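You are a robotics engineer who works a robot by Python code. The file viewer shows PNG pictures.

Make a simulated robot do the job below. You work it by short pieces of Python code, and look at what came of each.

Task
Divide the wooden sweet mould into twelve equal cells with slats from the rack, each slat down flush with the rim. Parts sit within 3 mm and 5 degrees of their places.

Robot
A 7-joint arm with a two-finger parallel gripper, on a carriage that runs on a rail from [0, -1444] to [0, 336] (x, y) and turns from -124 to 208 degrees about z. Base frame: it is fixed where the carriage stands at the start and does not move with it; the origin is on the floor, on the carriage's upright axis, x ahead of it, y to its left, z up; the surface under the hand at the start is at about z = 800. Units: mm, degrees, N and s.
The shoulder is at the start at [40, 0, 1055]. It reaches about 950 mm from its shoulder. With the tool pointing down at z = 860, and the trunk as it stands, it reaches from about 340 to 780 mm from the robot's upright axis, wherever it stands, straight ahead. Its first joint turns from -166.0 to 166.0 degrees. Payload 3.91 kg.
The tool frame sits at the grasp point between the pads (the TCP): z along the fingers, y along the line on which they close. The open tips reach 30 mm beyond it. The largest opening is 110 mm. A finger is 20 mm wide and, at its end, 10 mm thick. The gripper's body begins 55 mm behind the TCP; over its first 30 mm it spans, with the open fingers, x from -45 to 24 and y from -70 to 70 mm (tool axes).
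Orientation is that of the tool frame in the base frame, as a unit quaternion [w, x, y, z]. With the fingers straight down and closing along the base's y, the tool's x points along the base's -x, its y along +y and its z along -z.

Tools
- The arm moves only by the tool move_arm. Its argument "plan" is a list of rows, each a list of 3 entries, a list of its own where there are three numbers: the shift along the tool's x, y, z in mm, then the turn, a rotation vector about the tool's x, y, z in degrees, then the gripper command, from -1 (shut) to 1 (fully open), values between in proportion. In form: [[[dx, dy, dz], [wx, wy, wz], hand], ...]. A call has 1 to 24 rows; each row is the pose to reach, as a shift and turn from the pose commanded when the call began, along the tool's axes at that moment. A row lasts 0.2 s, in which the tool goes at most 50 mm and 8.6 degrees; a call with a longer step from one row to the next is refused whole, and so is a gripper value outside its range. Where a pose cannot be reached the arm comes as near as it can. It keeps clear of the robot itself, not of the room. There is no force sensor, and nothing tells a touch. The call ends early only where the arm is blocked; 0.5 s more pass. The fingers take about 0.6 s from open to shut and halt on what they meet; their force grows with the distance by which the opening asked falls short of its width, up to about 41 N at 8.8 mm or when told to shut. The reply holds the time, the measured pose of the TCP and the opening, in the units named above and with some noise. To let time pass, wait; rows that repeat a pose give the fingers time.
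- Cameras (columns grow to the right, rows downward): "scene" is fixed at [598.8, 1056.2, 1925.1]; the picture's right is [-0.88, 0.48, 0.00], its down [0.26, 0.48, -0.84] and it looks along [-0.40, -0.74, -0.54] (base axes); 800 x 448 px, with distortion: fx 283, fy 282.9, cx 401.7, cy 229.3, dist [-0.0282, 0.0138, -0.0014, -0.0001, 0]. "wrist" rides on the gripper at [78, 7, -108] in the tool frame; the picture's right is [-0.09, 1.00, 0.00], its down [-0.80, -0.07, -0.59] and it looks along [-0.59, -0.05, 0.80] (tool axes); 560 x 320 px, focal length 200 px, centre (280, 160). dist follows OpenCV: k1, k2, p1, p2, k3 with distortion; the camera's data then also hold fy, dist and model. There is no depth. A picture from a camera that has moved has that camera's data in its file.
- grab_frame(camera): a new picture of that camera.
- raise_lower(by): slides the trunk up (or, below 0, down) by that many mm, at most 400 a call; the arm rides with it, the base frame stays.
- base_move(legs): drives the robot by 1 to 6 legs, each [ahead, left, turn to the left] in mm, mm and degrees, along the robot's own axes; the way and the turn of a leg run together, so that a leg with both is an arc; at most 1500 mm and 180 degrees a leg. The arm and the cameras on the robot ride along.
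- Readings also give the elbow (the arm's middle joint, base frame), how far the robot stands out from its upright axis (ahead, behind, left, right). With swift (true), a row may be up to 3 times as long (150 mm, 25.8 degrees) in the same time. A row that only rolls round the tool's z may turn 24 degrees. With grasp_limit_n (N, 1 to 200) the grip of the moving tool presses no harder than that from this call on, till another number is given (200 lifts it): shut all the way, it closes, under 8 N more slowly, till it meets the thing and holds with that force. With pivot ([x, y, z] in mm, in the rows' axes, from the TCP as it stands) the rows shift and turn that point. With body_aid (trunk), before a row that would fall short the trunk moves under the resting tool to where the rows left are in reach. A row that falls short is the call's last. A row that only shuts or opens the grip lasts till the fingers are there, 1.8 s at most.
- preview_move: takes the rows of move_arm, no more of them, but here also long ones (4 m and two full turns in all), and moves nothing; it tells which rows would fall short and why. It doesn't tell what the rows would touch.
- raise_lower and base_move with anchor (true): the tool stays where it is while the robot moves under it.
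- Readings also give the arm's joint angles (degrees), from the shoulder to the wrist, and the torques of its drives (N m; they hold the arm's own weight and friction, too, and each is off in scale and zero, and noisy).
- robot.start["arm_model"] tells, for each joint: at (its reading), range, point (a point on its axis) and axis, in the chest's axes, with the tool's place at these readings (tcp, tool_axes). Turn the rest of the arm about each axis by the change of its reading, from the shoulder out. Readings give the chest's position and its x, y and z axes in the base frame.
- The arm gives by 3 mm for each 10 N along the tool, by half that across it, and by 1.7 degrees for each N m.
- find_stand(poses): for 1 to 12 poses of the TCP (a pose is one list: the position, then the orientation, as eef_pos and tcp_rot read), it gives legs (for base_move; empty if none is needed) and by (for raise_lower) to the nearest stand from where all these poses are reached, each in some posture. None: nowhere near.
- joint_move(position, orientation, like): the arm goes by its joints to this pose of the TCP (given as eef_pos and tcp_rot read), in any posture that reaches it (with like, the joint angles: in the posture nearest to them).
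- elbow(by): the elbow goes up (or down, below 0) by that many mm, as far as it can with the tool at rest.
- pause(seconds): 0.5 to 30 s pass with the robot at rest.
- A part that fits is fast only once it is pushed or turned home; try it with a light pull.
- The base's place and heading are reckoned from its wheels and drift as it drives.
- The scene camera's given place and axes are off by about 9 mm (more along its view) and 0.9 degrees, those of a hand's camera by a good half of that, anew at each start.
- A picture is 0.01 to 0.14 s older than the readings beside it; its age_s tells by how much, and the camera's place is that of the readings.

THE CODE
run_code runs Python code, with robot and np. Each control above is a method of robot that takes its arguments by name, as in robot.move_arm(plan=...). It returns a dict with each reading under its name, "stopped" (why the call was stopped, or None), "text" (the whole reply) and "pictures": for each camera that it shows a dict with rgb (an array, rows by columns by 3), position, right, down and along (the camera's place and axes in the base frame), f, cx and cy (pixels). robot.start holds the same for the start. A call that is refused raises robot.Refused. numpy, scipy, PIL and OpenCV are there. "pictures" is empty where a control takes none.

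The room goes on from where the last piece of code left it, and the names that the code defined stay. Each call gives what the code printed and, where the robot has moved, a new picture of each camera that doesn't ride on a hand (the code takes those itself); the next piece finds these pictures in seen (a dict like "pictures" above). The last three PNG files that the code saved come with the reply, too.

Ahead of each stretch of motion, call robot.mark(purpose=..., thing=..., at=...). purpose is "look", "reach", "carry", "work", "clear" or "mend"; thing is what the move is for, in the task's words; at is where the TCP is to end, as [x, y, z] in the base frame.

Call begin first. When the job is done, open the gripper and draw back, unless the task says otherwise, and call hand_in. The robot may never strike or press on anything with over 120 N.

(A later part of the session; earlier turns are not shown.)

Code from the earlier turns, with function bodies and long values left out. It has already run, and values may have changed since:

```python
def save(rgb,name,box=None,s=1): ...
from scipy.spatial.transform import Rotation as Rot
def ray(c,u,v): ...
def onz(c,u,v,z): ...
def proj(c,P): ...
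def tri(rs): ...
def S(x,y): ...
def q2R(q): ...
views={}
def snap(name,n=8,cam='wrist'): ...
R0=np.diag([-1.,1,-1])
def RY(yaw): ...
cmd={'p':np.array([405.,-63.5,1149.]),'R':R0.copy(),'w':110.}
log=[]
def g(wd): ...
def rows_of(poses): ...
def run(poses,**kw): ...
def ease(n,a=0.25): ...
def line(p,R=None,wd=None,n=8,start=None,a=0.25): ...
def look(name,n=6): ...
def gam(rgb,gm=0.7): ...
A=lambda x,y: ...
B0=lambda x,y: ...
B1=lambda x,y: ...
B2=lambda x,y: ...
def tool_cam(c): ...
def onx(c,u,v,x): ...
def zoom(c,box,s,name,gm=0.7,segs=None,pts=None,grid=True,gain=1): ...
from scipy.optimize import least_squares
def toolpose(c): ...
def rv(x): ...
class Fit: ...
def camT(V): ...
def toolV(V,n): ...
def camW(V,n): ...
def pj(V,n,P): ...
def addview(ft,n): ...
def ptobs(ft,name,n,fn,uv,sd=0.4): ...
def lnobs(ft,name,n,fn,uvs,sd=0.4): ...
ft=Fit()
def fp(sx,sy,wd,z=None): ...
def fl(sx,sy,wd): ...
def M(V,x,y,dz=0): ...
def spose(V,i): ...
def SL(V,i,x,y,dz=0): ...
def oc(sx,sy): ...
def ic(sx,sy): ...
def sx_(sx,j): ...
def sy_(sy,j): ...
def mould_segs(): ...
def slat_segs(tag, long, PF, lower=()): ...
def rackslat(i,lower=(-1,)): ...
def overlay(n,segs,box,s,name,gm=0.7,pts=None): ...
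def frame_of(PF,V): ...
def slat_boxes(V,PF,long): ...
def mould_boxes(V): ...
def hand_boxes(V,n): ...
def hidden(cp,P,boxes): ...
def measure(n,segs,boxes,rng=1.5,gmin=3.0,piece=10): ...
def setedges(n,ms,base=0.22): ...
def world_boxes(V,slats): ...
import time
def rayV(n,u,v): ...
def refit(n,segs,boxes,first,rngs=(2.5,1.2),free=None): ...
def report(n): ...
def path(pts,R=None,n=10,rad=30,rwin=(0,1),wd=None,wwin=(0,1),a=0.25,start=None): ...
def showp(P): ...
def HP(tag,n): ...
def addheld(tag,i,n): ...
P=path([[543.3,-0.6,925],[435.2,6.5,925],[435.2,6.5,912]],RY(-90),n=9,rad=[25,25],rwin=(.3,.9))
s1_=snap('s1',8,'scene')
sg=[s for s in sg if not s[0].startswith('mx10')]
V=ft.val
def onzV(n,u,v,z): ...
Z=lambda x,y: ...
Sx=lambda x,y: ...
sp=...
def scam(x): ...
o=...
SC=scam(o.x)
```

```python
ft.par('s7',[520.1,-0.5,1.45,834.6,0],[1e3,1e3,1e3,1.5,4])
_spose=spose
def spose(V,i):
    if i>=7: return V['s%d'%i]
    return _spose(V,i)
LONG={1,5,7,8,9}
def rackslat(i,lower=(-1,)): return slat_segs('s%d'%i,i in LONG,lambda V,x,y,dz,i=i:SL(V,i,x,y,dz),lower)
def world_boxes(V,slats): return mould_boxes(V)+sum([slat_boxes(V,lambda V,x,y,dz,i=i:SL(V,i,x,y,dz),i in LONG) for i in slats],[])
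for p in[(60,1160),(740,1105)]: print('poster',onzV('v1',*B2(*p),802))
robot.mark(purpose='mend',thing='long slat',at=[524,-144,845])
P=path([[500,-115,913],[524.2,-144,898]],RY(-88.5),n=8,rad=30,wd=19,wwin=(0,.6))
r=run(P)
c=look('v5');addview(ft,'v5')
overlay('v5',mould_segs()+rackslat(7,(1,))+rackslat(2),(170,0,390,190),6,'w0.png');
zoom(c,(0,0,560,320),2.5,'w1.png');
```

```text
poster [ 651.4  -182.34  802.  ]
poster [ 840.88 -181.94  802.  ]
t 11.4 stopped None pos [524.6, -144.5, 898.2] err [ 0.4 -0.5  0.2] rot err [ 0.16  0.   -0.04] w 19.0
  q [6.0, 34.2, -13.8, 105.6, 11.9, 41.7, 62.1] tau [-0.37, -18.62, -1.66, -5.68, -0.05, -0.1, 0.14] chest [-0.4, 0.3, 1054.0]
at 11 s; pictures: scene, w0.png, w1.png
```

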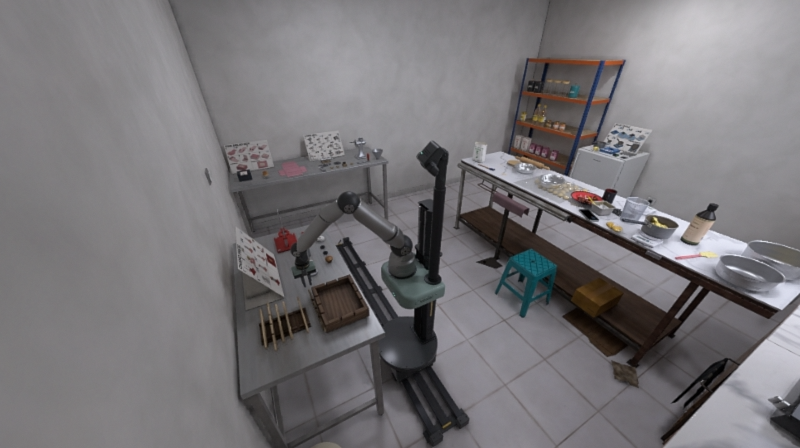

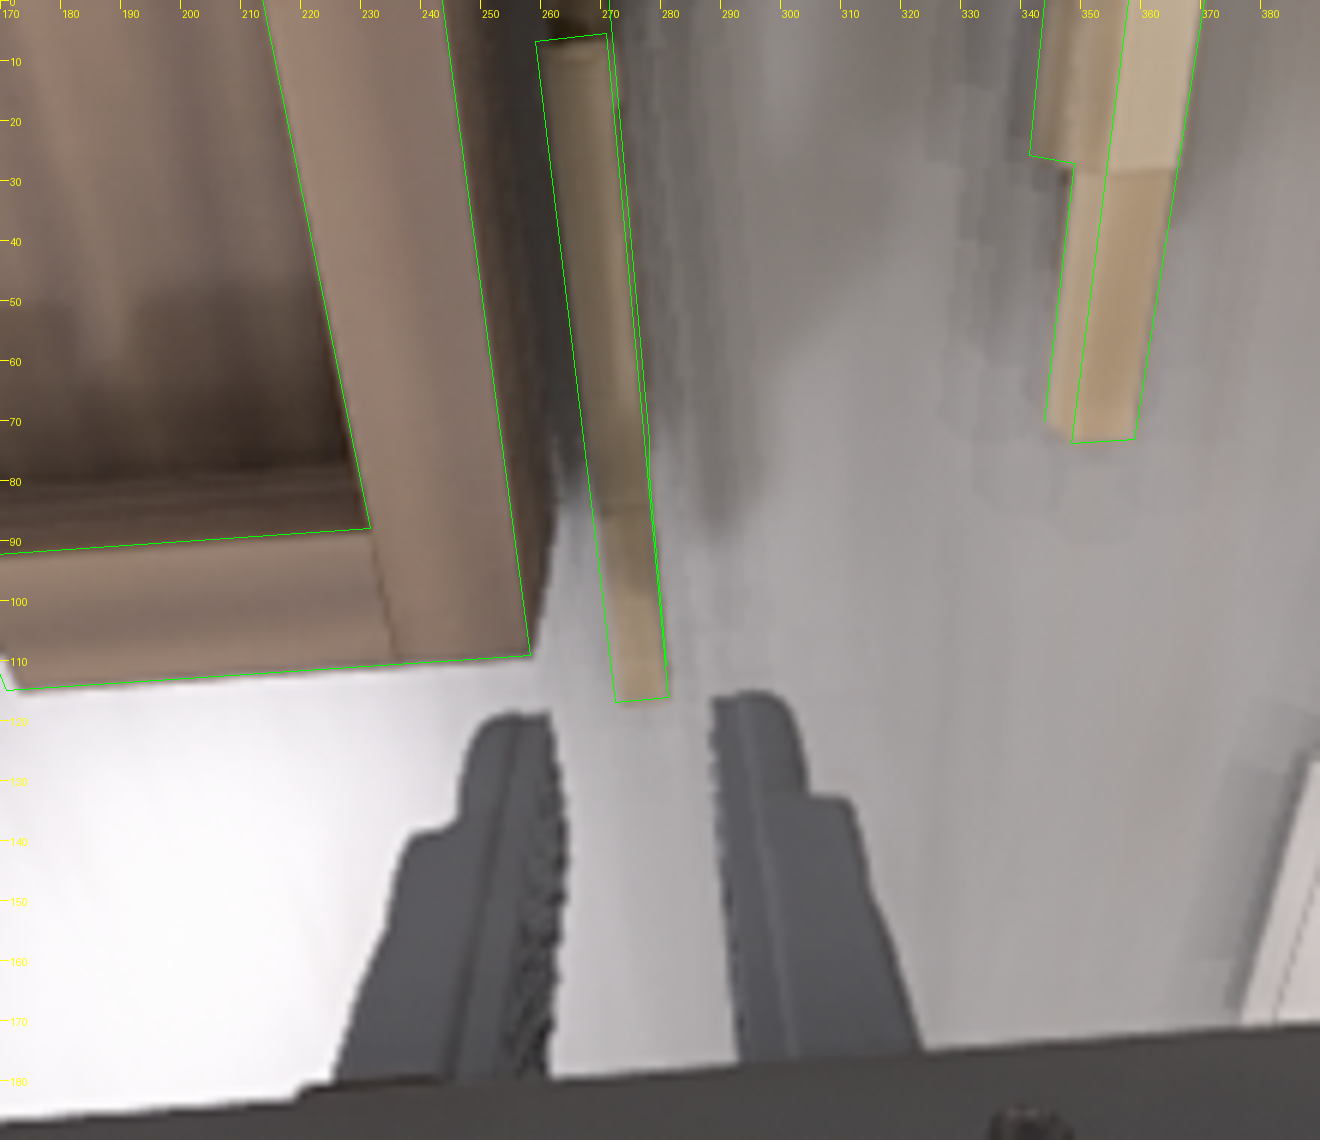

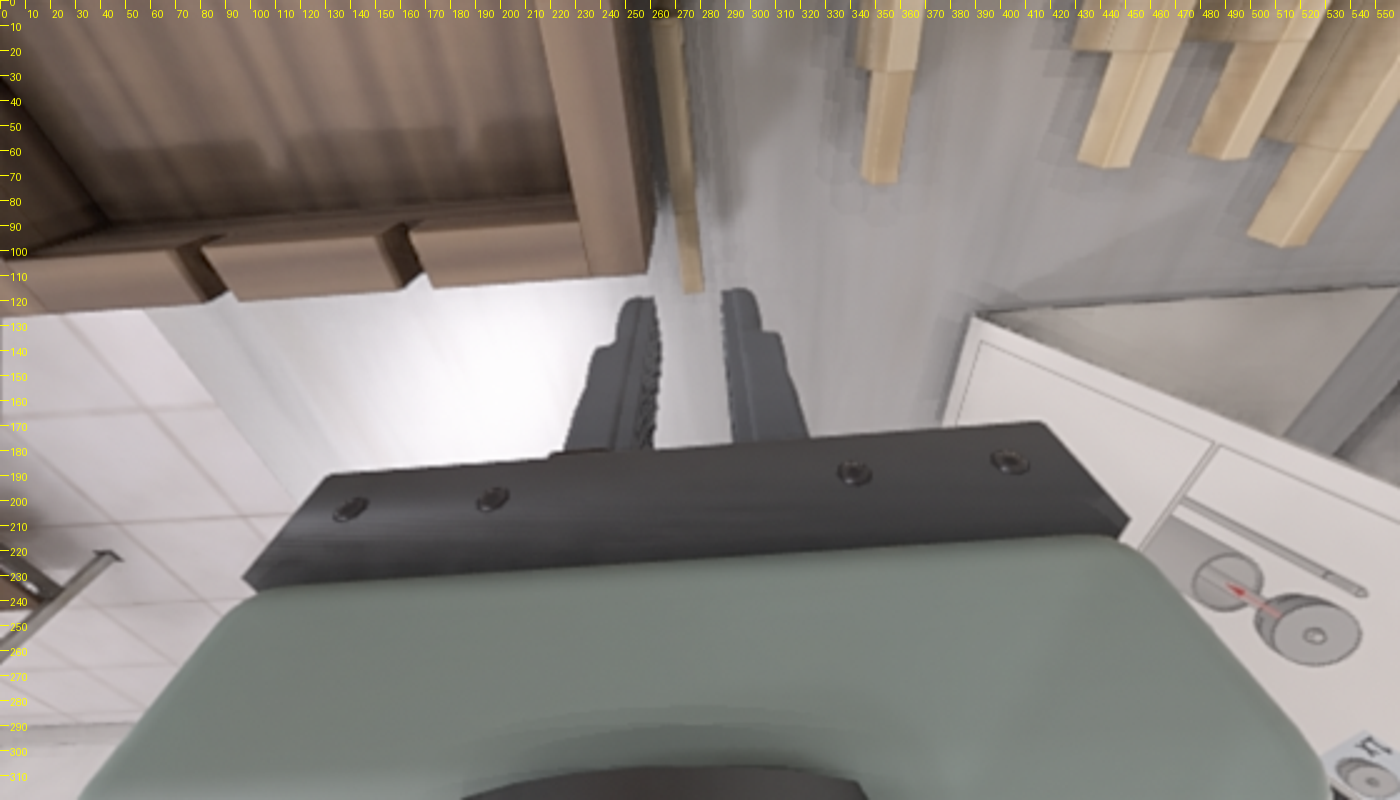

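```python
ft.obs=[o for o in ft.obs if o[0] not in('mx113@v4','mx100@v1')]
sg=mould_segs()+sum([rackslat(i,lower=(-1,)) for i in range(2,7)],[])+rackslat(7,())
sg=[s for s in sg if not s[0].startswith('ky')]
# slot faces seen in this view: picked by hand below
refit('v5',sg,lambda V:world_boxes(V,range(2,8)),['s7'],rngs=(1.8,1.1))
ft.show(['m','md','ms','rk','dc','dr','s7','sd','sb','o2','o4','o5','o6']);report('v5')
V=ft.val;p,R=toolV(V,'v5')
print('slat end in tool',R.T@(SL(V,7,0,-V['sd'][0])-p),R.T@(SL(V,7,0,-100)-p),'corner',R.T@(oc(1,-1)(V)-p))
sl=[]
for j in(-1,1):
    for s in(-1,1):
        f=lambda V,y,dz,j=j,s=s:M(V,j*V['md'][3]/2+s*4.7,-V['md'][1]+y*V['md'][2],dz)
        sl+=[('a',lambda V,f=f:(f(V,0,-1.5),f(V,1,-1.5))),('a',lambda V,f=f:(f(V,1,-1.5),f(V,1,-12.5))),('a',lambda V,f=f:(f(V,0,-1.5),f(V,0,-12.5)))]
overlay('v5',sl,(55,70,185,135),11,'w0.png')
zoom(views['v5'],(55,70,185,135),11,'w1.png');
```

```text
cost 301.94510401448974 343
m [402.97   6.62  -0.03 859.15] +- [0.3  0.37 0.1  0.85]
md [107.75 137.75  17.77  65.12  61.39] +- [0.19 0.21 0.05 0.44 0.12]
ms [ 8.95  9.   14.  ] +- [0.08 3.   6.  ]
rk [587.9    6.47  -0.11 843.42  35.78] +- [0.66 1.9  0.21 0.88 0.2 ]
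dc [-5.29  1.46 -3.79] +- [0.35 0.23 0.86]
dr [0.2  0.35 0.48] +- [0.05 0.08 0.08]
s7 [519.96  -0.65   1.81 834.09   0.  ] +- [0.41 0.39 0.2  1.06 4.  ]
sd [149.14   8.32 118.99  34.98] +- [0.41 0.03 0.53 0.14]
sb [118.86  88.97  12.92   8.7    8.5 ] +- [0.36 0.49 0.1  0.14 2.  ]
o2 [-0.07 -0.09  0.01] +- [0.6  1.83 0.18]
o4 [ 0.09 -0.18  0.03] +- [0.32 1.8  0.18]
o5 [0.12 0.36 0.  ] +- [0.39 1.84 0.18]
o6 [-0.16  0.02 -0.04] +- [0.51 1.83 0.19]
v5 fit-cmd [-0.53  0.1   0.8 ] [ 0.23 -0.01 -0.09] | cam [-1.35 -0.05  1.16] [ 0.26  0.08 -0.11] | read [ 0.4 -0.5  0.2] [ 0.16  0.   -0.04]
slat end in tool [-6.08  0.86 64.68] [43.05  0.51 64.87] corner [ 12.88 -12.72  39.7 ]
at 11 s; pictures: w0.png, w1.png
```

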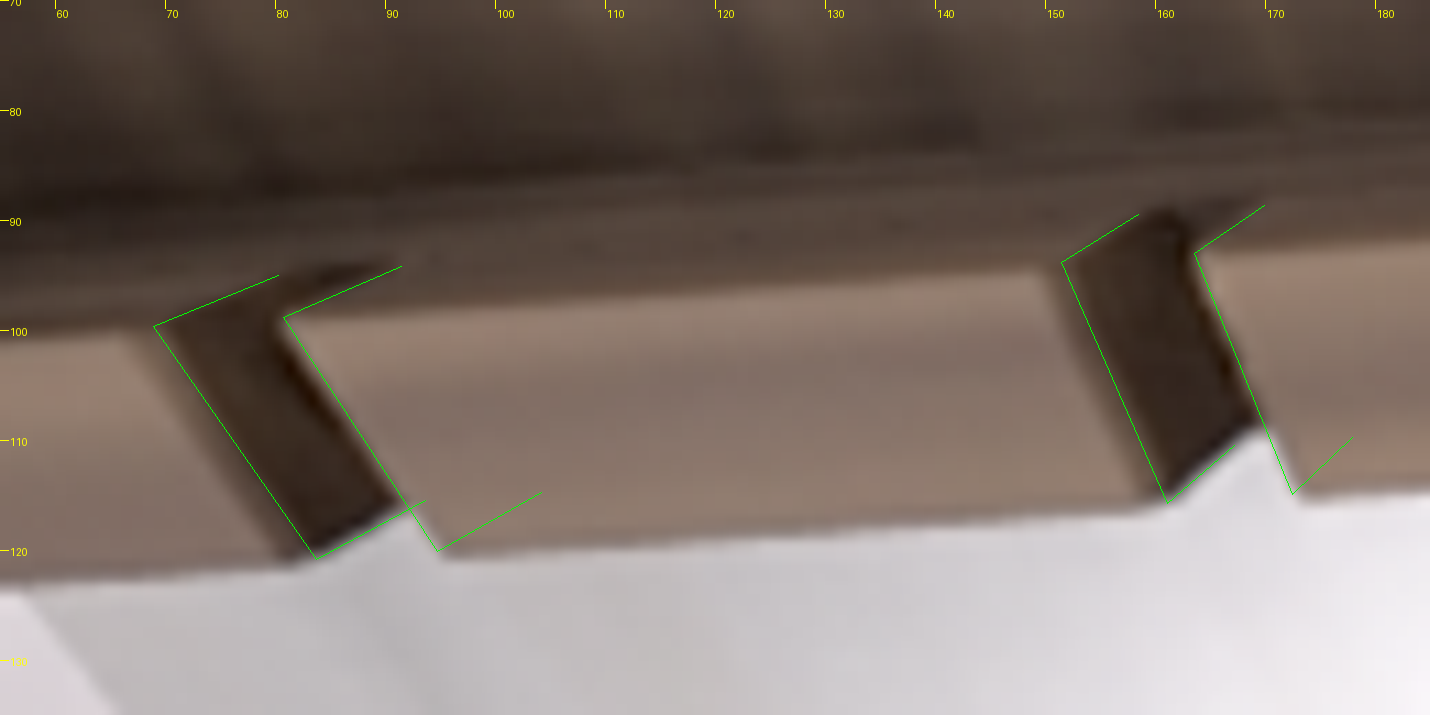

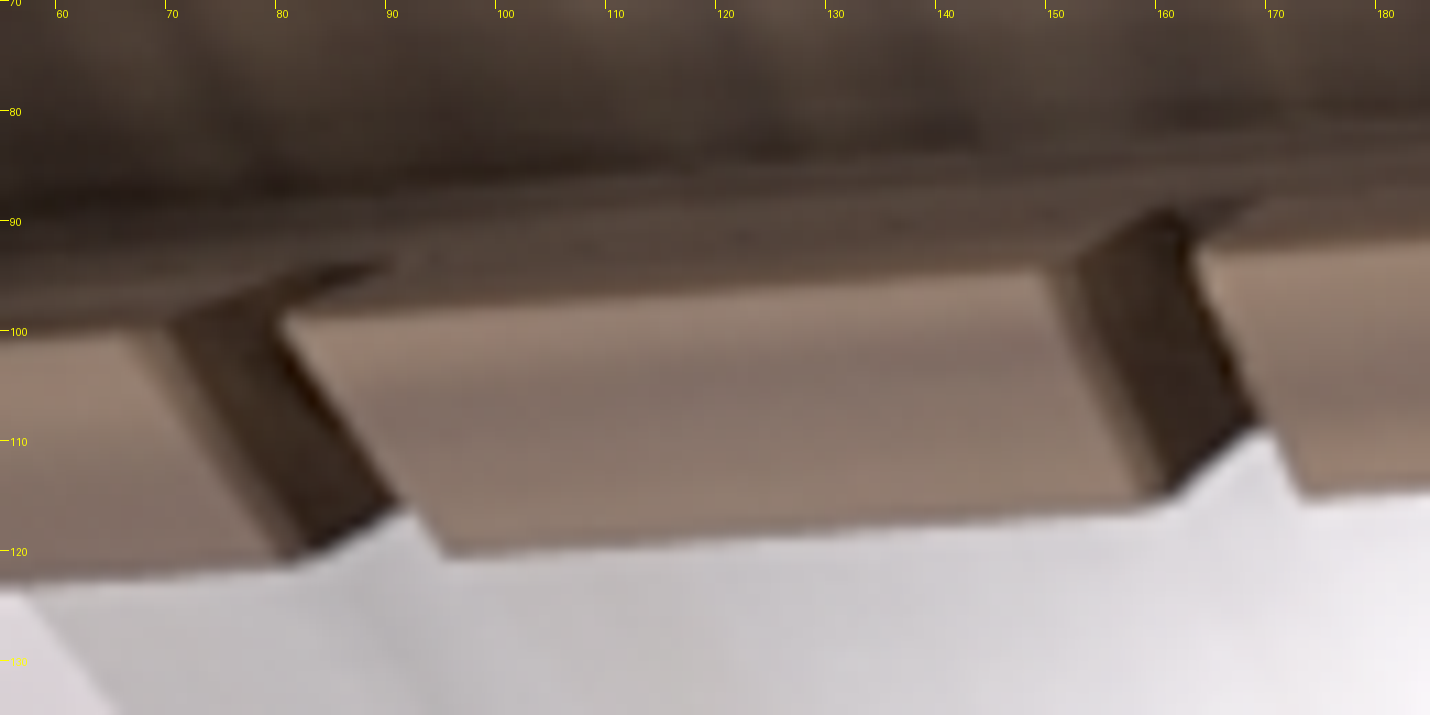

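```python
Re=RY(-88.2);pe=np.array([525.0,-144.7,844.0])
r=run(line(pe,Re,19,n=5,a=0.4)+[(pe,Re,19),(pe,Re,0)])
c=look('v6');addview(ft,'v6')
overlay('v6',mould_segs()+rackslat(7,())+rackslat(2),(170,0,390,190),5,'w0.png');
if 5<r['width']<9.5:
    robot.mark(purpose='mend',thing='long slat',at=[548,-144.7,844])
    P=line(pe+[23,0,0],n=6,a=0.35)
    for k,dz in enumerate([0.7,1.2,1.2,1.2,0.6,0]): P[k]=(P[k][0]+[0,0,dz],P[k][1],0)
    r=run(P)
    c=look('v7');addview(ft,'v7')
    ft.par('s8',ft.val['s7']+[23,0,0,0,0],[1e3,1e3,1e3,1.5,4])
    overlay('v7',mould_segs()+rackslat(8,())+rackslat(2),(170,0,390,190),5,'w1.png');
    zoom(snap('s2',6,'scene'),(250,268,380,358),9,'s0.png',gain=1.5,gm=0.8)
```

```text
t 13.2 stopped None pos [525.2, -145.8, 843.1] err [ 0.2 -1.1 -0.9] rot err [ 0.24  0.08 -0.02] w 6.8
  q [7.3, 40.4, -12.0, 105.8, 13.8, 35.4, 60.3] tau [0.08, -18.87, -1.48, -5.61, 0.02, 0.06, 0.05] chest [-0.3, 0.2, 1054.0]
t 14.7 stopped None pos [548.3, -143.6, 844.1] err [0.3 1.1 0.1] rot err [ 0.08  0.24 -0.02] w 6.8
  q [6.6, 42.4, -12.3, 101.1, 13.7, 38.0, 61.4] tau [0.3, -20.16, -1.19, -5.76, 0.12, 0.12, 0.05] chest [-0.2, 0.2, 1054.0]
at 15 s; pictures: scene, w0.png, w1.png, s0.png
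```

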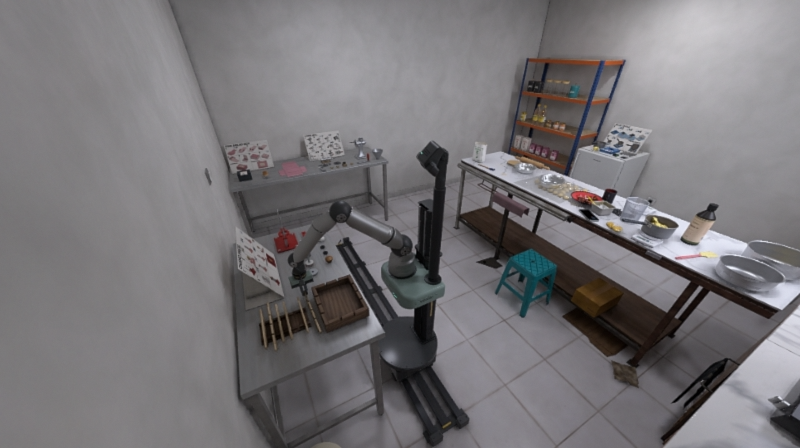

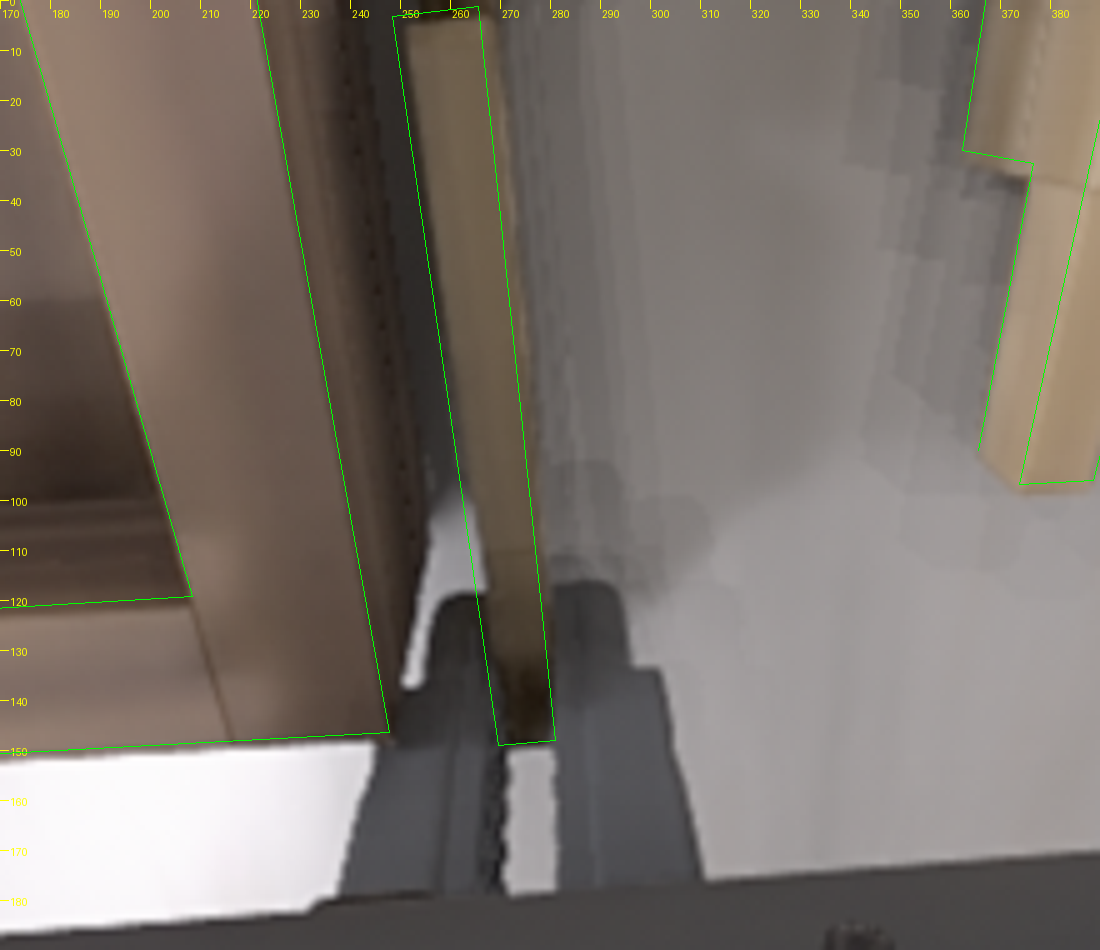

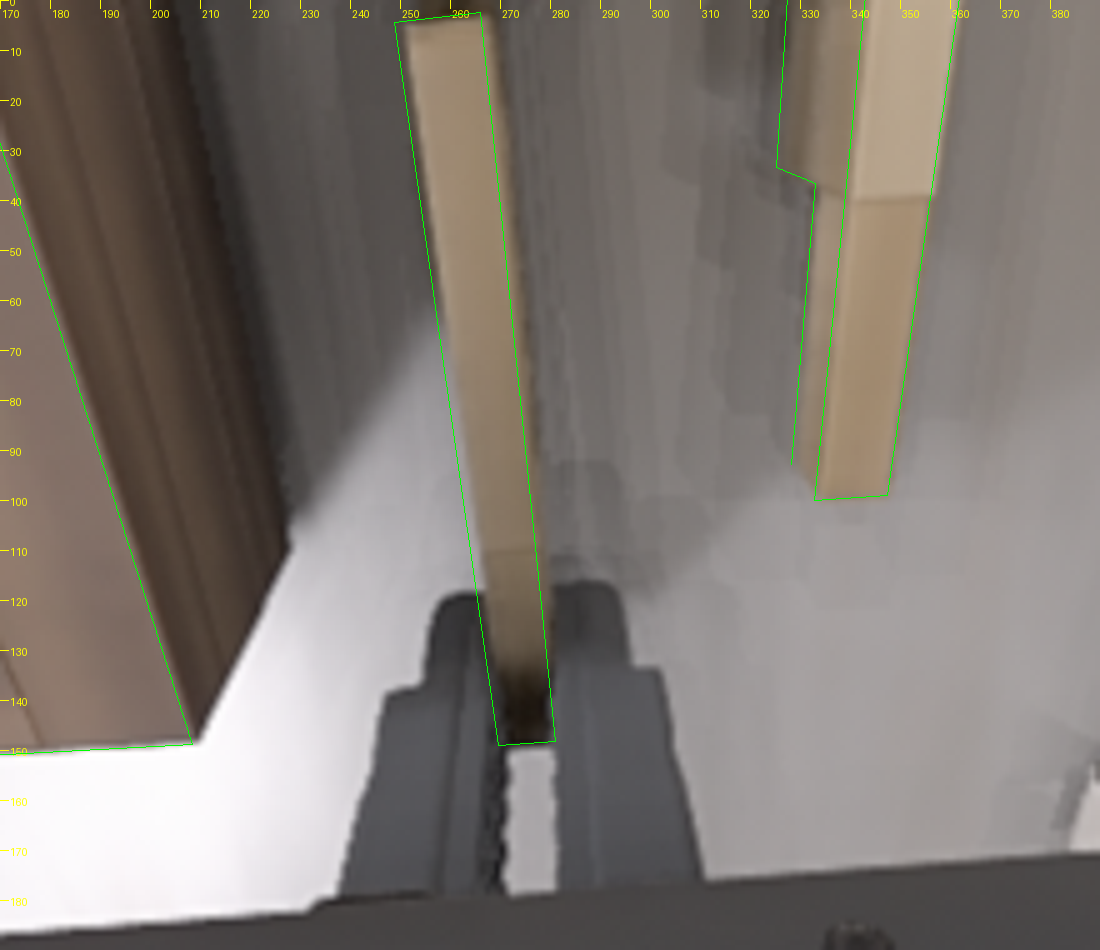

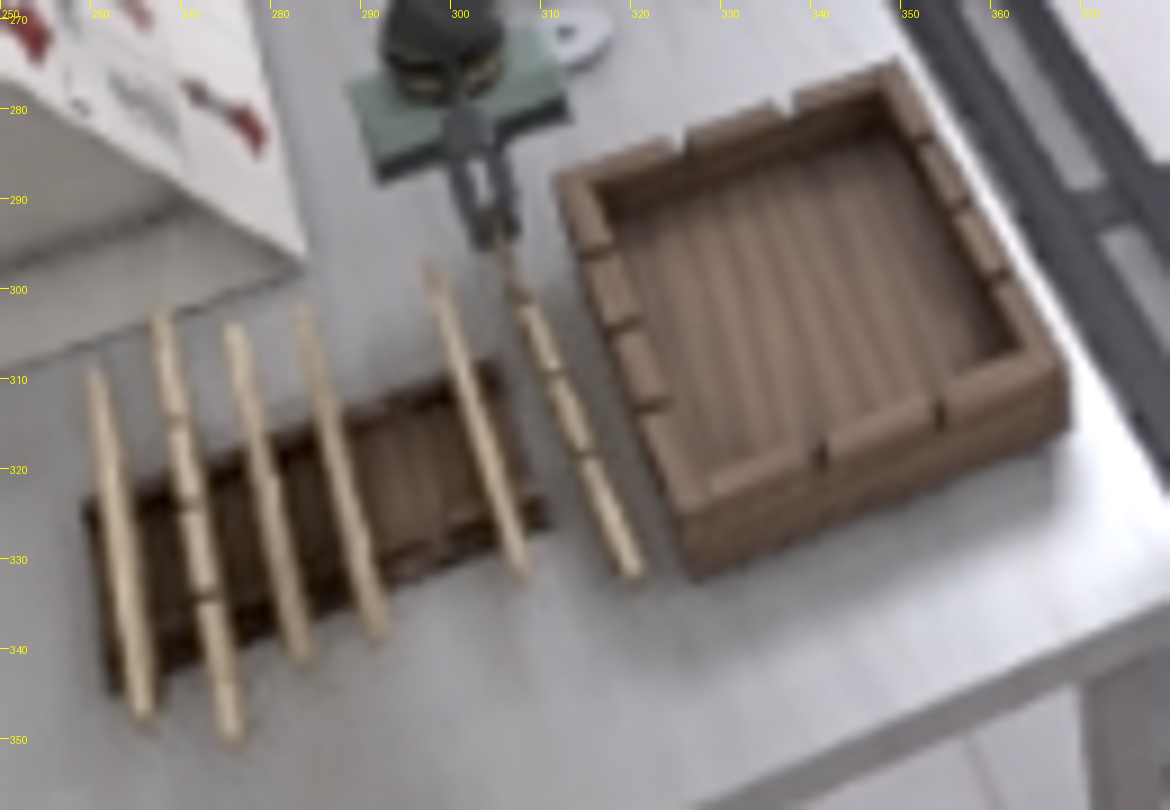

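```python
robot.mark(purpose='mend',thing='long slat',at=[543,17,837])
p0=cmd['p'].copy()
P=[(p0,Re,20)]
P+=path([[548,-144.7,895],[542.9,17.3,895],[542.9,17.3,885]],Re,n=9,rad=[35,20],start=(p0,Re,20))
r=run(P)
c=look('v8');addview(ft,'v8')
ft.par('s8',[543.3,-0.6,1.8,834.1,0],[1e3,1e3,1e3,1.,1])
sg=mould_segs()+sum([rackslat(i,lower=() if i<3 else (-1,)) for i in range(2,7)],[])+rackslat(8,())
refit('v8',sg,lambda V:world_boxes(V,[2,3,4,5,6,8]),['s8'],rngs=(2.5,1.1))
ft.show(['m','md','s8']);report('v8')
V=ft.val;p,R=toolV(V,'v8');print('slat in tool',[R.T@(SL(V,8,0,y)-p) for y in(-100,0,100)])
overlay('v8',sg,(170,0,390,190),6,'w0.png');
```

```text
t 17.3 stopped None pos [541.4, 16.7, 883.9] err [-1.5 -0.6 -1.1] rot err [ 0.08  0.08 -0.02] w 19.9
  q [-11.6, 35.2, -12.4, 106.7, 11.4, 39.3, 80.7] tau [0.55, -18.46, -1.05, -5.69, 0.09, 0.03, 0.05] chest [-0.3, 0.3, 1054.5]
cost 356.2560575731467 392
m [402.88   6.64  -0.03 858.74] +- [0.29 0.36 0.1  0.7 ]
md [107.83 137.83  17.76  65.17  61.4 ] +- [0.18 0.2  0.04 0.43 0.11]
s8 [543.02  -0.43   2.   834.44  -0.  ] +- [0.24 0.37 0.12 0.74 1.  ]
v8 fit-cmd [-1.54 -0.38 -0.58] [0.08 0.05 0.06] | cam [-1.66  0.26 -1.7 ] [0.07 0.04 0.03] | read [-1.5 -0.6 -1.1] [ 0.08  0.08 -0.02]
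slat in tool [array([-117.47,    1.37,   49.8 ]), array([-17.47,   1.13,  49.95]), array([82.53,  0.89, 50.09])]
at 17 s; pictures: scene, w0.png
```

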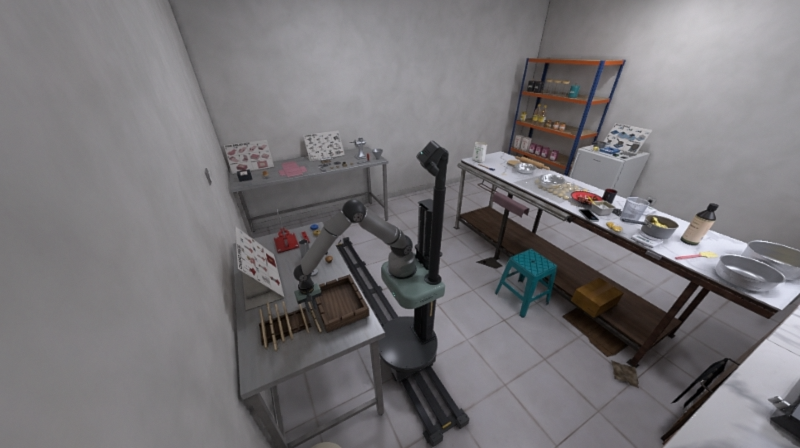

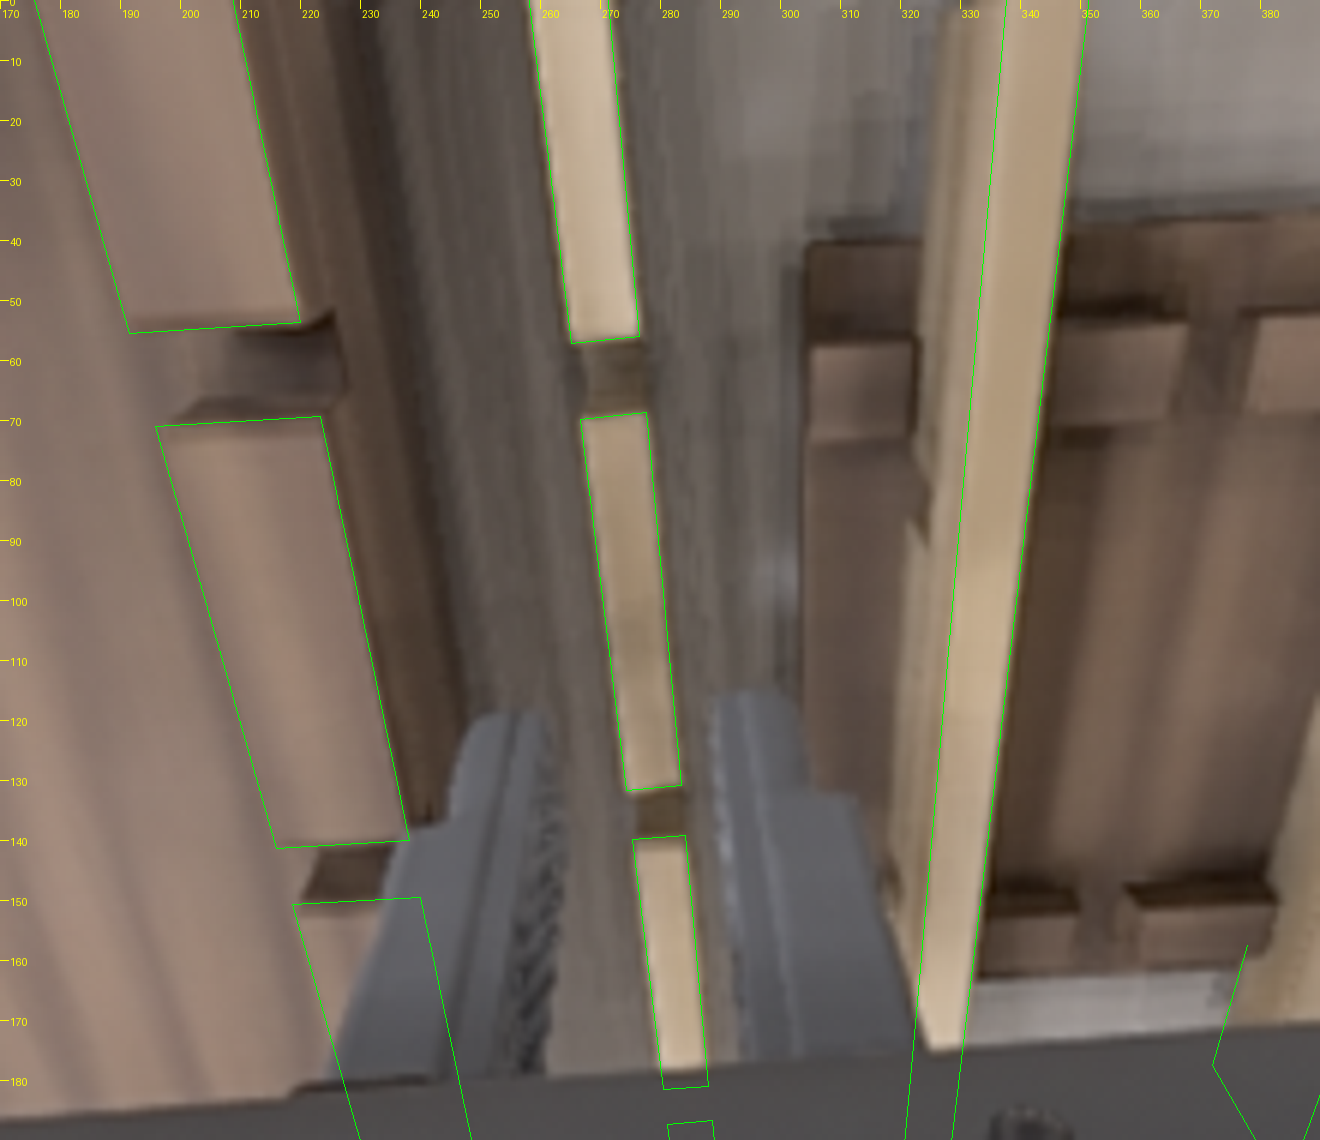

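```python
print('rack edge',onzV('v8',304,100,808),onzV('v8',304,45,808))
Rg=RY(-88.0);pg=np.array([543.3,17.5,839.5])
r=run(line(pg,Rg,18,n=4,a=0.4)+[(pg,Rg,18),(pg,Rg,0)])
c=look('v9');addview(ft,'v9')
sg=mould_segs()+sum([rackslat(i,lower=() if i<3 else (-1,)) for i in range(2,7)],[])
refit('v9',sg,lambda V:world_boxes(V,[2,3,4,5,6,8]),[]);report('v9');addheld('1',8,'v9')
overlay('v9',sg+slat_segs('h',True,HP('1','v9')),(170,0,390,190),5,'w0.png');
if 5<r['width']<9.5:
    robot.mark(purpose='carry',thing='long slat',at=[435,24,864])
    r=run(line(pg+[0,0,78],n=6,a=0.35))
    c=look('v10');addview(ft,'v10')
    overlay('v10',sg+slat_segs('h',True,HP('1','v10')),(170,0,390,190),5,'w1.png');
```

```text
rack edge [568.18  22.07 808.  ] [567.59  68.2  808.  ]
t 18.9 stopped None pos [542.7, 16.9, 838.6] err [-0.6 -0.6 -0.9] rot err [ 0.08  0.08 -0.22] w 7.1
  q [-10.6, 40.4, -11.1, 106.5, 12.9, 34.5, 79.5] tau [0.21, -19.21, -1.32, -5.32, 0.11, 0.06, 0.03] chest [-0.3, 0.2, 1054.5]
cost 386.19108632933285 416
v9 fit-cmd [-0.38 -0.77 -0.04] [ 0.04  0.12 -0.24] | cam [ 0.6  -0.15  0.45] [ 0.12  0.07 -0.23] | read [-0.6 -0.6 -0.9] [ 0.08  0.08 -0.22]
held offset [-17.1   -0.33   5.05] dir [ 1. -0.  0.]
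t 20.6 stopped None pos [543.4, 20.2, 916.3] err [ 0.1  2.7 -1.2] rot err [ 0.08  0.24 -0.22] w 7.1
  q [-12.8, 32.1, -13.7, 105.7, 10.6, 43.6, 81.6] tau [0.17, -17.6, -1.03, -6.43, 0.08, 0.06, 0.01] chest [-0.2, 0.2, 1054.5]
at 21 s; pictures: scene, w0.png, w1.png
```

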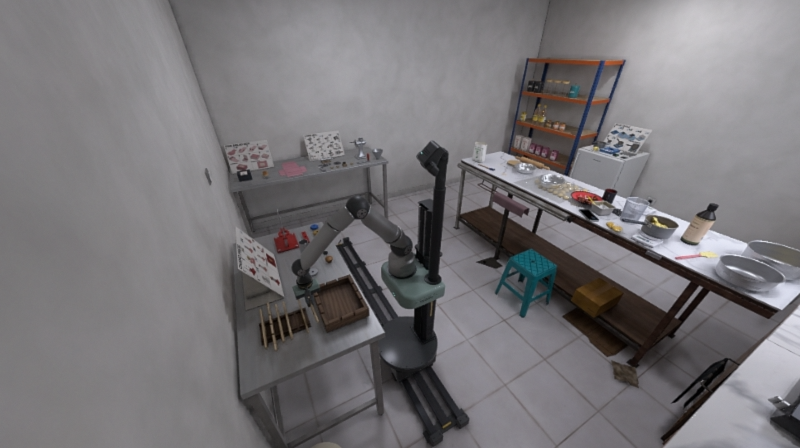

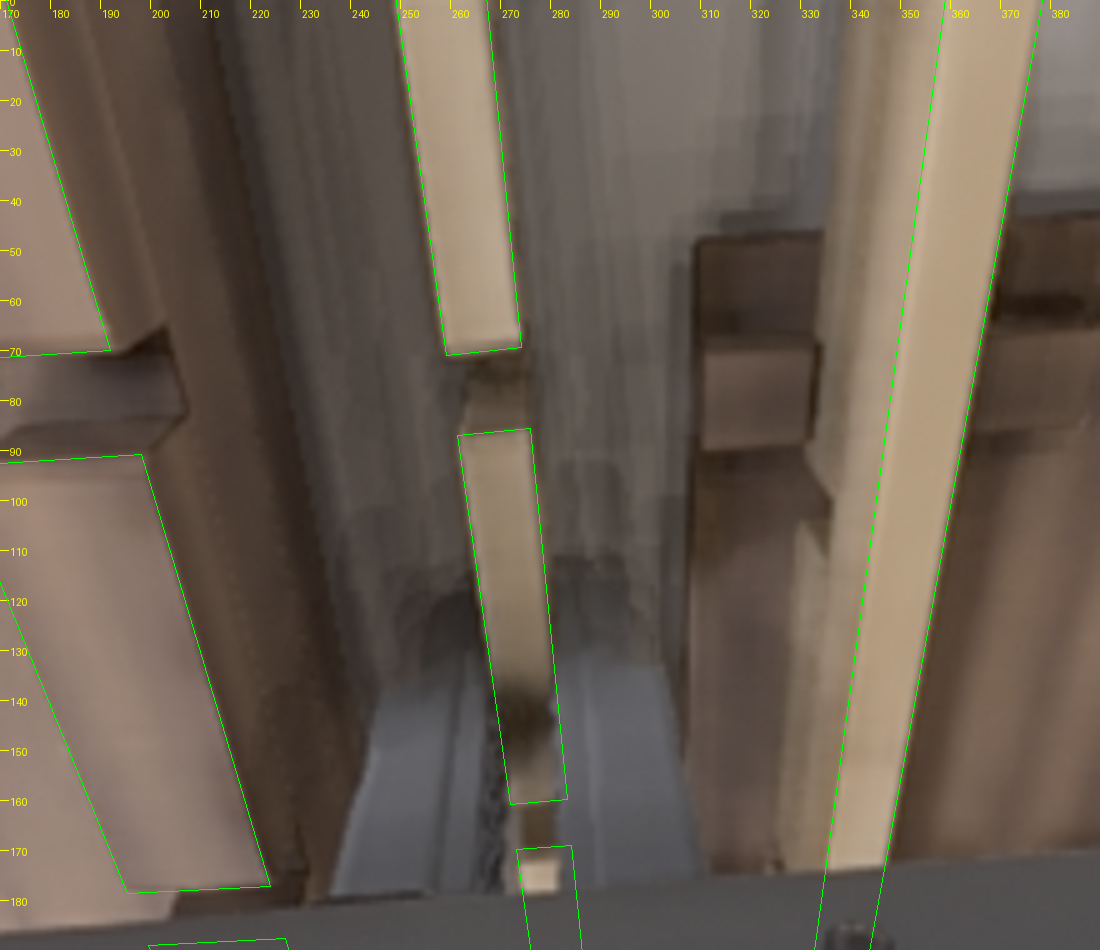

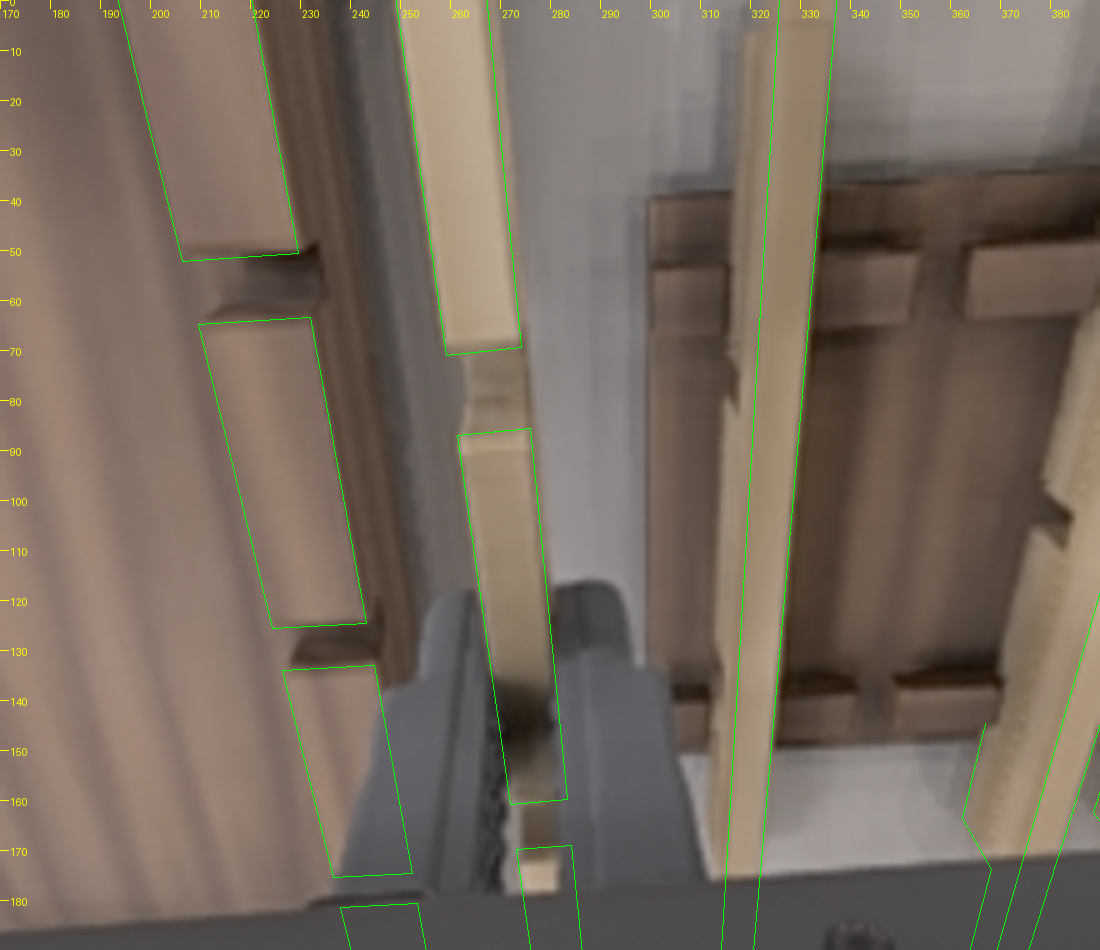

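```python
def held_segs(tag,n,long):
    S_=slat_segs('h'+tag,long,HP(tag,n))
    return [s for s in S_ if not s[0].startswith('h%st1'%tag)]   # that edge borders the side face: weak
refit('v10',sg+held_segs('1','v10',True),lambda V:world_boxes(V,[2,3,4,5,6])+slat_boxes(V,HP('1','v10'),True),['h1']);report('v10');ft.show(['h1'])
robot.mark(purpose='carry',thing='long slat',at=[435.5,23.7,864])
r=run(path([[436.2,23.7,922],[436.2,23.7,903]],RY(-90),n=9,rad=14,rwin=(0,.7),a=0.35))
c=look('v11');addview(ft,'v11')
def align(n,tag,long,tx,ty):
    V=ft.val;V.pop('_c',None);o,R=frame_of(M,V);PF=HP(tag,n);e=V['md'][1 if long else 0]-9
    pts=[R.T@(PF(V,0,y,0)-o)-[tx,ty,0] for y in(-e,0,e)]
    print(n,'slat top (end, mid, end) less its place:',*pts)
    return np.array(pts)
if r['width']>5:
    sg=mould_segs()+sum([rackslat(i) for i in range(2,7)],[])
    refit('v11',sg+held_segs('1','v11',True),lambda V:world_boxes(V,[2,3,4,5,6])+slat_boxes(V,HP('1','v11'),True),['h1']);report('v11');ft.show(['h1','m','md'])
    align('v11','1',True,ft.val['md'][3]/2,0)
overlay('v11',mould_segs()+slat_segs('h',True,HP('1','v11')),(60,0,460,190),3.8,'w0.png');
```

```text
cost 436.28711865093 475
v10 fit-cmd [-0.82  1.58 -0.47] [ 0.06  0.2  -0.17] | cam [-1.58  1.36  0.1 ] [ 0.02  0.24 -0.2 ] | read [ 0.1  2.7 -1.2] [ 0.08  0.24 -0.22]
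h1 [-16.52   0.14   4.12   0.    -0.06  -0.  ] +- [0.43 0.17 0.7  0.3  0.29 0.11]
t 22.8 stopped None pos [436.7, 24.0, 903.1] err [0.5 0.3 0.1] rot err [-0.24  0.08  0.32] w 7.1
  q [-16.6, 22.4, -14.8, 126.6, 10.1, 32.2, 84.0] tau [0.23, -13.69, -0.6, -5.27, 0.13, -0.09, 0.03] chest [-0.3, 0.2, 1054.5]
cost 503.66570941256094 530
v11 fit-cmd [0.01 0.18 0.25] [-0.3   0.06  0.26] | cam [-0.48  0.63  0.76] [-0.4   0.12  0.18] | read [0.5 0.3 0.1] [-0.24  0.08  0.32]
h1 [-16.4    0.19   3.84   0.    -0.03   0.04] +- [0.35 0.15 0.68 0.3  0.29 0.1 ]
m [402.85   6.53  -0.06 857.89] +- [0.24 0.33 0.08 0.62]
md [107.96 137.84  17.77  65.16  61.42] +- [0.17 0.19 0.04 0.44 0.1 ]
v11 slat top (end, mid, end) less its place: [   1.64 -127.87   42.35] [ 1.03  0.97 41.61] [  0.42 129.8   40.87]
at 23 s; pictures: scene, w0.png
```

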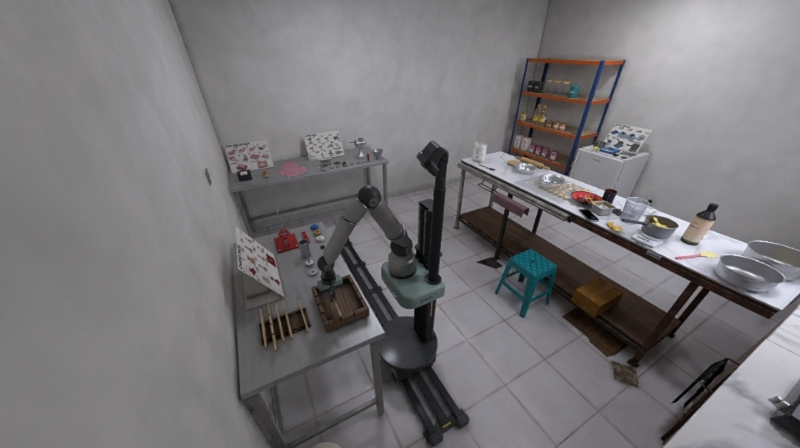

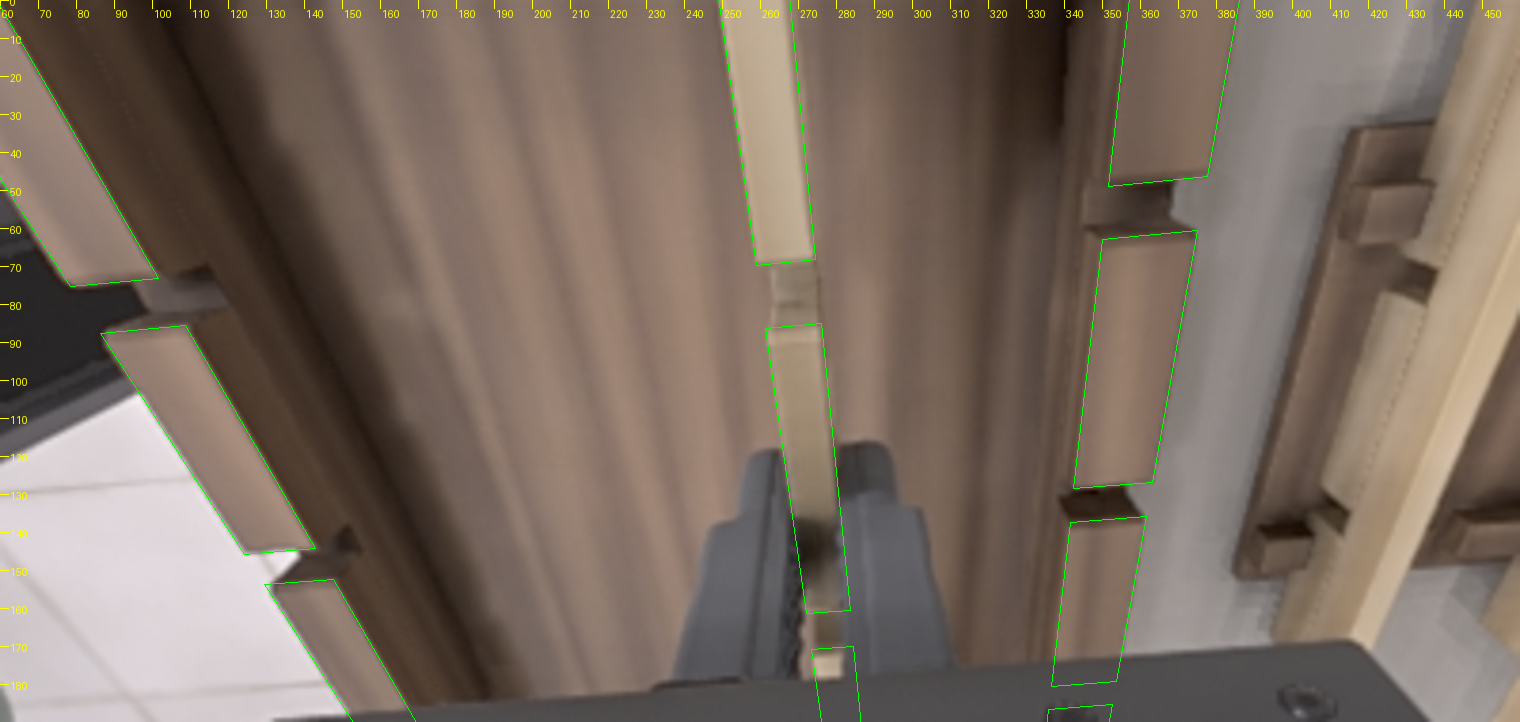

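```python
CH=1.5
_ms=mould_segs;_ss=slat_segs
def dropseg(f):
    return lambda V:tuple(p-np.array([0,0,CH]) for p in f(V))
def mould_segs(): return [(n,dropseg(f) if n[0]=='k' else f) for n,f in _ms()]
import re
def slat_segs(tag,long,PF,lower=()): return [(n,dropseg(f) if n[len(tag)]=='n' else f) for n,f in _ss(tag,long,PF,lower)]
present={'v0':[1,2,3,4,5,6],'v1':[1,2,3,4,5,6],'v2':[1,2,3,4,5,6],'v3':[2,3,4,5,6],'v4':[2,3,4,5,6],'v5':[2,3,4,5,6,7],'v8':[2,3,4,5,6,8],'v9':[2,3,4,5,6],'v10':[2,3,4,5,6],'v11':[2,3,4,5,6]}
for n_,sl_ in present.items():
    cp,_=camW(ft.val,n_)
    sg=mould_segs()+sum([rackslat(i,lower=(-1,) if spose(ft.val,i)[0]-cp[0]>70 else ()) for i in sl_],[])
    bx=world_boxes(ft.val,sl_)+hand_boxes(ft.val,n_)
    if n_ in('v10','v11'): sg+=held_segs('1',n_,True)
    if n_ in('v9','v10','v11'): bx+=slat_boxes(ft.val,HP('1',n_),True)
    if n_=='v4': sg=[s for s in sg if not s[0].startswith('mx10')]
    setedges(n_,measure(n_,sg,bx,rng=1.2))
t0=time.time();ft.solve();print(time.time()-t0,ft.cost,len(ft.obs))
ft.show(['dc','dr','m','md','ms','sd','sb','rk','h1','s8']);ft.res(3)
for n_ in present: report(n_)
align('v11','1',True,ft.val['md'][3]/2,0);
overlay('v11',mould_segs()+slat_segs('h',True,HP('1','v11')),(240,35,390,145),9,'w0.png');
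overlay('v11',mould_segs(),(60,55,180,165),9,'w1.png');
```

```text
18.944813013076782 395.02068682409777 427
dc [-5.1   1.59 -4.3 ] +- [0.34 0.2  0.84]
dr [0.16 0.3  0.46] +- [0.04 0.06 0.07]
m [403.18   6.28  -0.06 859.93] +- [0.25 0.41 0.09 0.82]
md [107.72 137.54  17.73  61.77  64.81] +- [   0.18    0.21    0.04 1000.   1000.  ]
ms [14.  9. 14.] +- [4. 3. 6.]
sd [148.8    8.33 119.25  35.23] +- [3.37 0.02 0.53 0.1 ]
sb [118.4   89.12  12.99  13.     8.5 ] +- [3.35 0.5  0.09 3.   2.  ]
rk [588.1    6.13  -0.1  843.38  35.83] +- [0.64 2.03 0.2  0.83 0.2 ]
h1 [-17.1   -0.03   5.03   0.    -0.05   0.02] +- [1.   0.16 0.68 0.3  0.3  0.1 ]
s8 [543.02  -1.42   1.95 833.75  -0.  ] +- [ 34.07 999.37   0.11   0.89   1.  ]
mx100@v1 [ 3.37 -0.   -0.01]
s3t-10@v1 [-3.68 -3.01  0.03]
s5t-10@v1 [ 3.39  2.82 -0.24 -0.29 -0.65]
s5t-10@v4 [ 3.3  -1.26 -1.07 -0.61 -0.65 -0.34]
s5t-10@v5 [ 4.04  3.8  -0.55 -0.29 -0.29 -0.01  0.29  0.29]
s7t10@v5 (np.float64(-0.17), np.float64(1.68))
s4b-1-1@v8 [-3.46]
s4b-11@v8 [3.82 3.85 3.91 3.96]
s2t12@v9 (np.float64(-0.69), np.float64(1.25))
v0 fit-cmd [0.18 0.7  0.24] [0.01 0.1  0.01] | cam [0.14 1.05 0.93] [ 0.06 -0.03 -0.04] | read [0.4 0.  0. ] [0. 0. 0.]
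v1 fit-cmd [-0.19 -0.62  0.75] [-0.15 -0.1  -0.09] | cam [-1.88 -0.43  0.56] [-0.12 -0.11 -0.06] | read [-0.6 -0.7  0.5] [-0.16 -0.16 -0.08]
v2 fit-cmd [0.39 0.07 1.18] [-0.08  0.25 -0.23] | cam [-0.18  0.07  1.43] [-0.09  0.19 -0.34] | read [0.9 0.2 0.8] [-0.09  0.24 -0.22]
v3 fit-cmd [-0.04  1.54  0.79] [-0.09  0.26  0.06] | cam [-0.44  1.98  0.8 ] [-0.06  0.27  0.05] | read [0.3 1.1 1.4] [-0.17  0.32  0.07]
v4 fit-cmd [-2.01  0.54  1.27] [-0.07 -0.19 -0.05] | cam [-0.87  1.06  1.42] [-0.03 -0.16 -0.06] | read [-2.4  0.2  2.2] [ 0.08 -0.24 -0.  ]
v5 fit-cmd [-0.43 -0.27  0.73] [ 0.23  0.01 -0.12] | cam [-1.35 -0.05  1.16] [ 0.26  0.08 -0.11] | read [ 0.4 -0.5  0.2] [ 0.16  0.   -0.04]
v8 fit-cmd [-1.47 -0.17 -0.57] [0.08 0.05 0.04] | cam [-1.66  0.26 -1.7 ] [0.07 0.04 0.03] | read [-1.5 -0.6 -1.1] [ 0.08  0.08 -0.02]
v9 fit-cmd [-0.44 -0.38  0.05] [ 0.06  0.14 -0.2 ] | cam [ 0.6  -0.15  0.45] [ 0.12  0.07 -0.23] | read [-0.6 -0.6 -0.9] [ 0.08  0.08 -0.22]
v10 fit-cmd [-0.84  2.03 -0.4 ] [ 0.06  0.2  -0.19] | cam [-1.58  1.36  0.1 ] [ 0.02  0.24 -0.2 ] | read [ 0.1  2.7 -1.2] [ 0.08  0.24 -0.22]
v11 fit-cmd [0.07 0.5  0.2 ] [-0.32  0.07  0.21] | cam [-0.48  0.63  0.76] [-0.4   0.12  0.18] | read [0.5 0.3 0.1] [-0.24  0.08  0.32]
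v11 slat top (end, mid, end) less its place: [   2.79 -127.7    39.16] [ 2.23  0.83 38.33] [  1.67 129.37  37.5 ]
at 23 s; pictures: w0.png, w1.png
```

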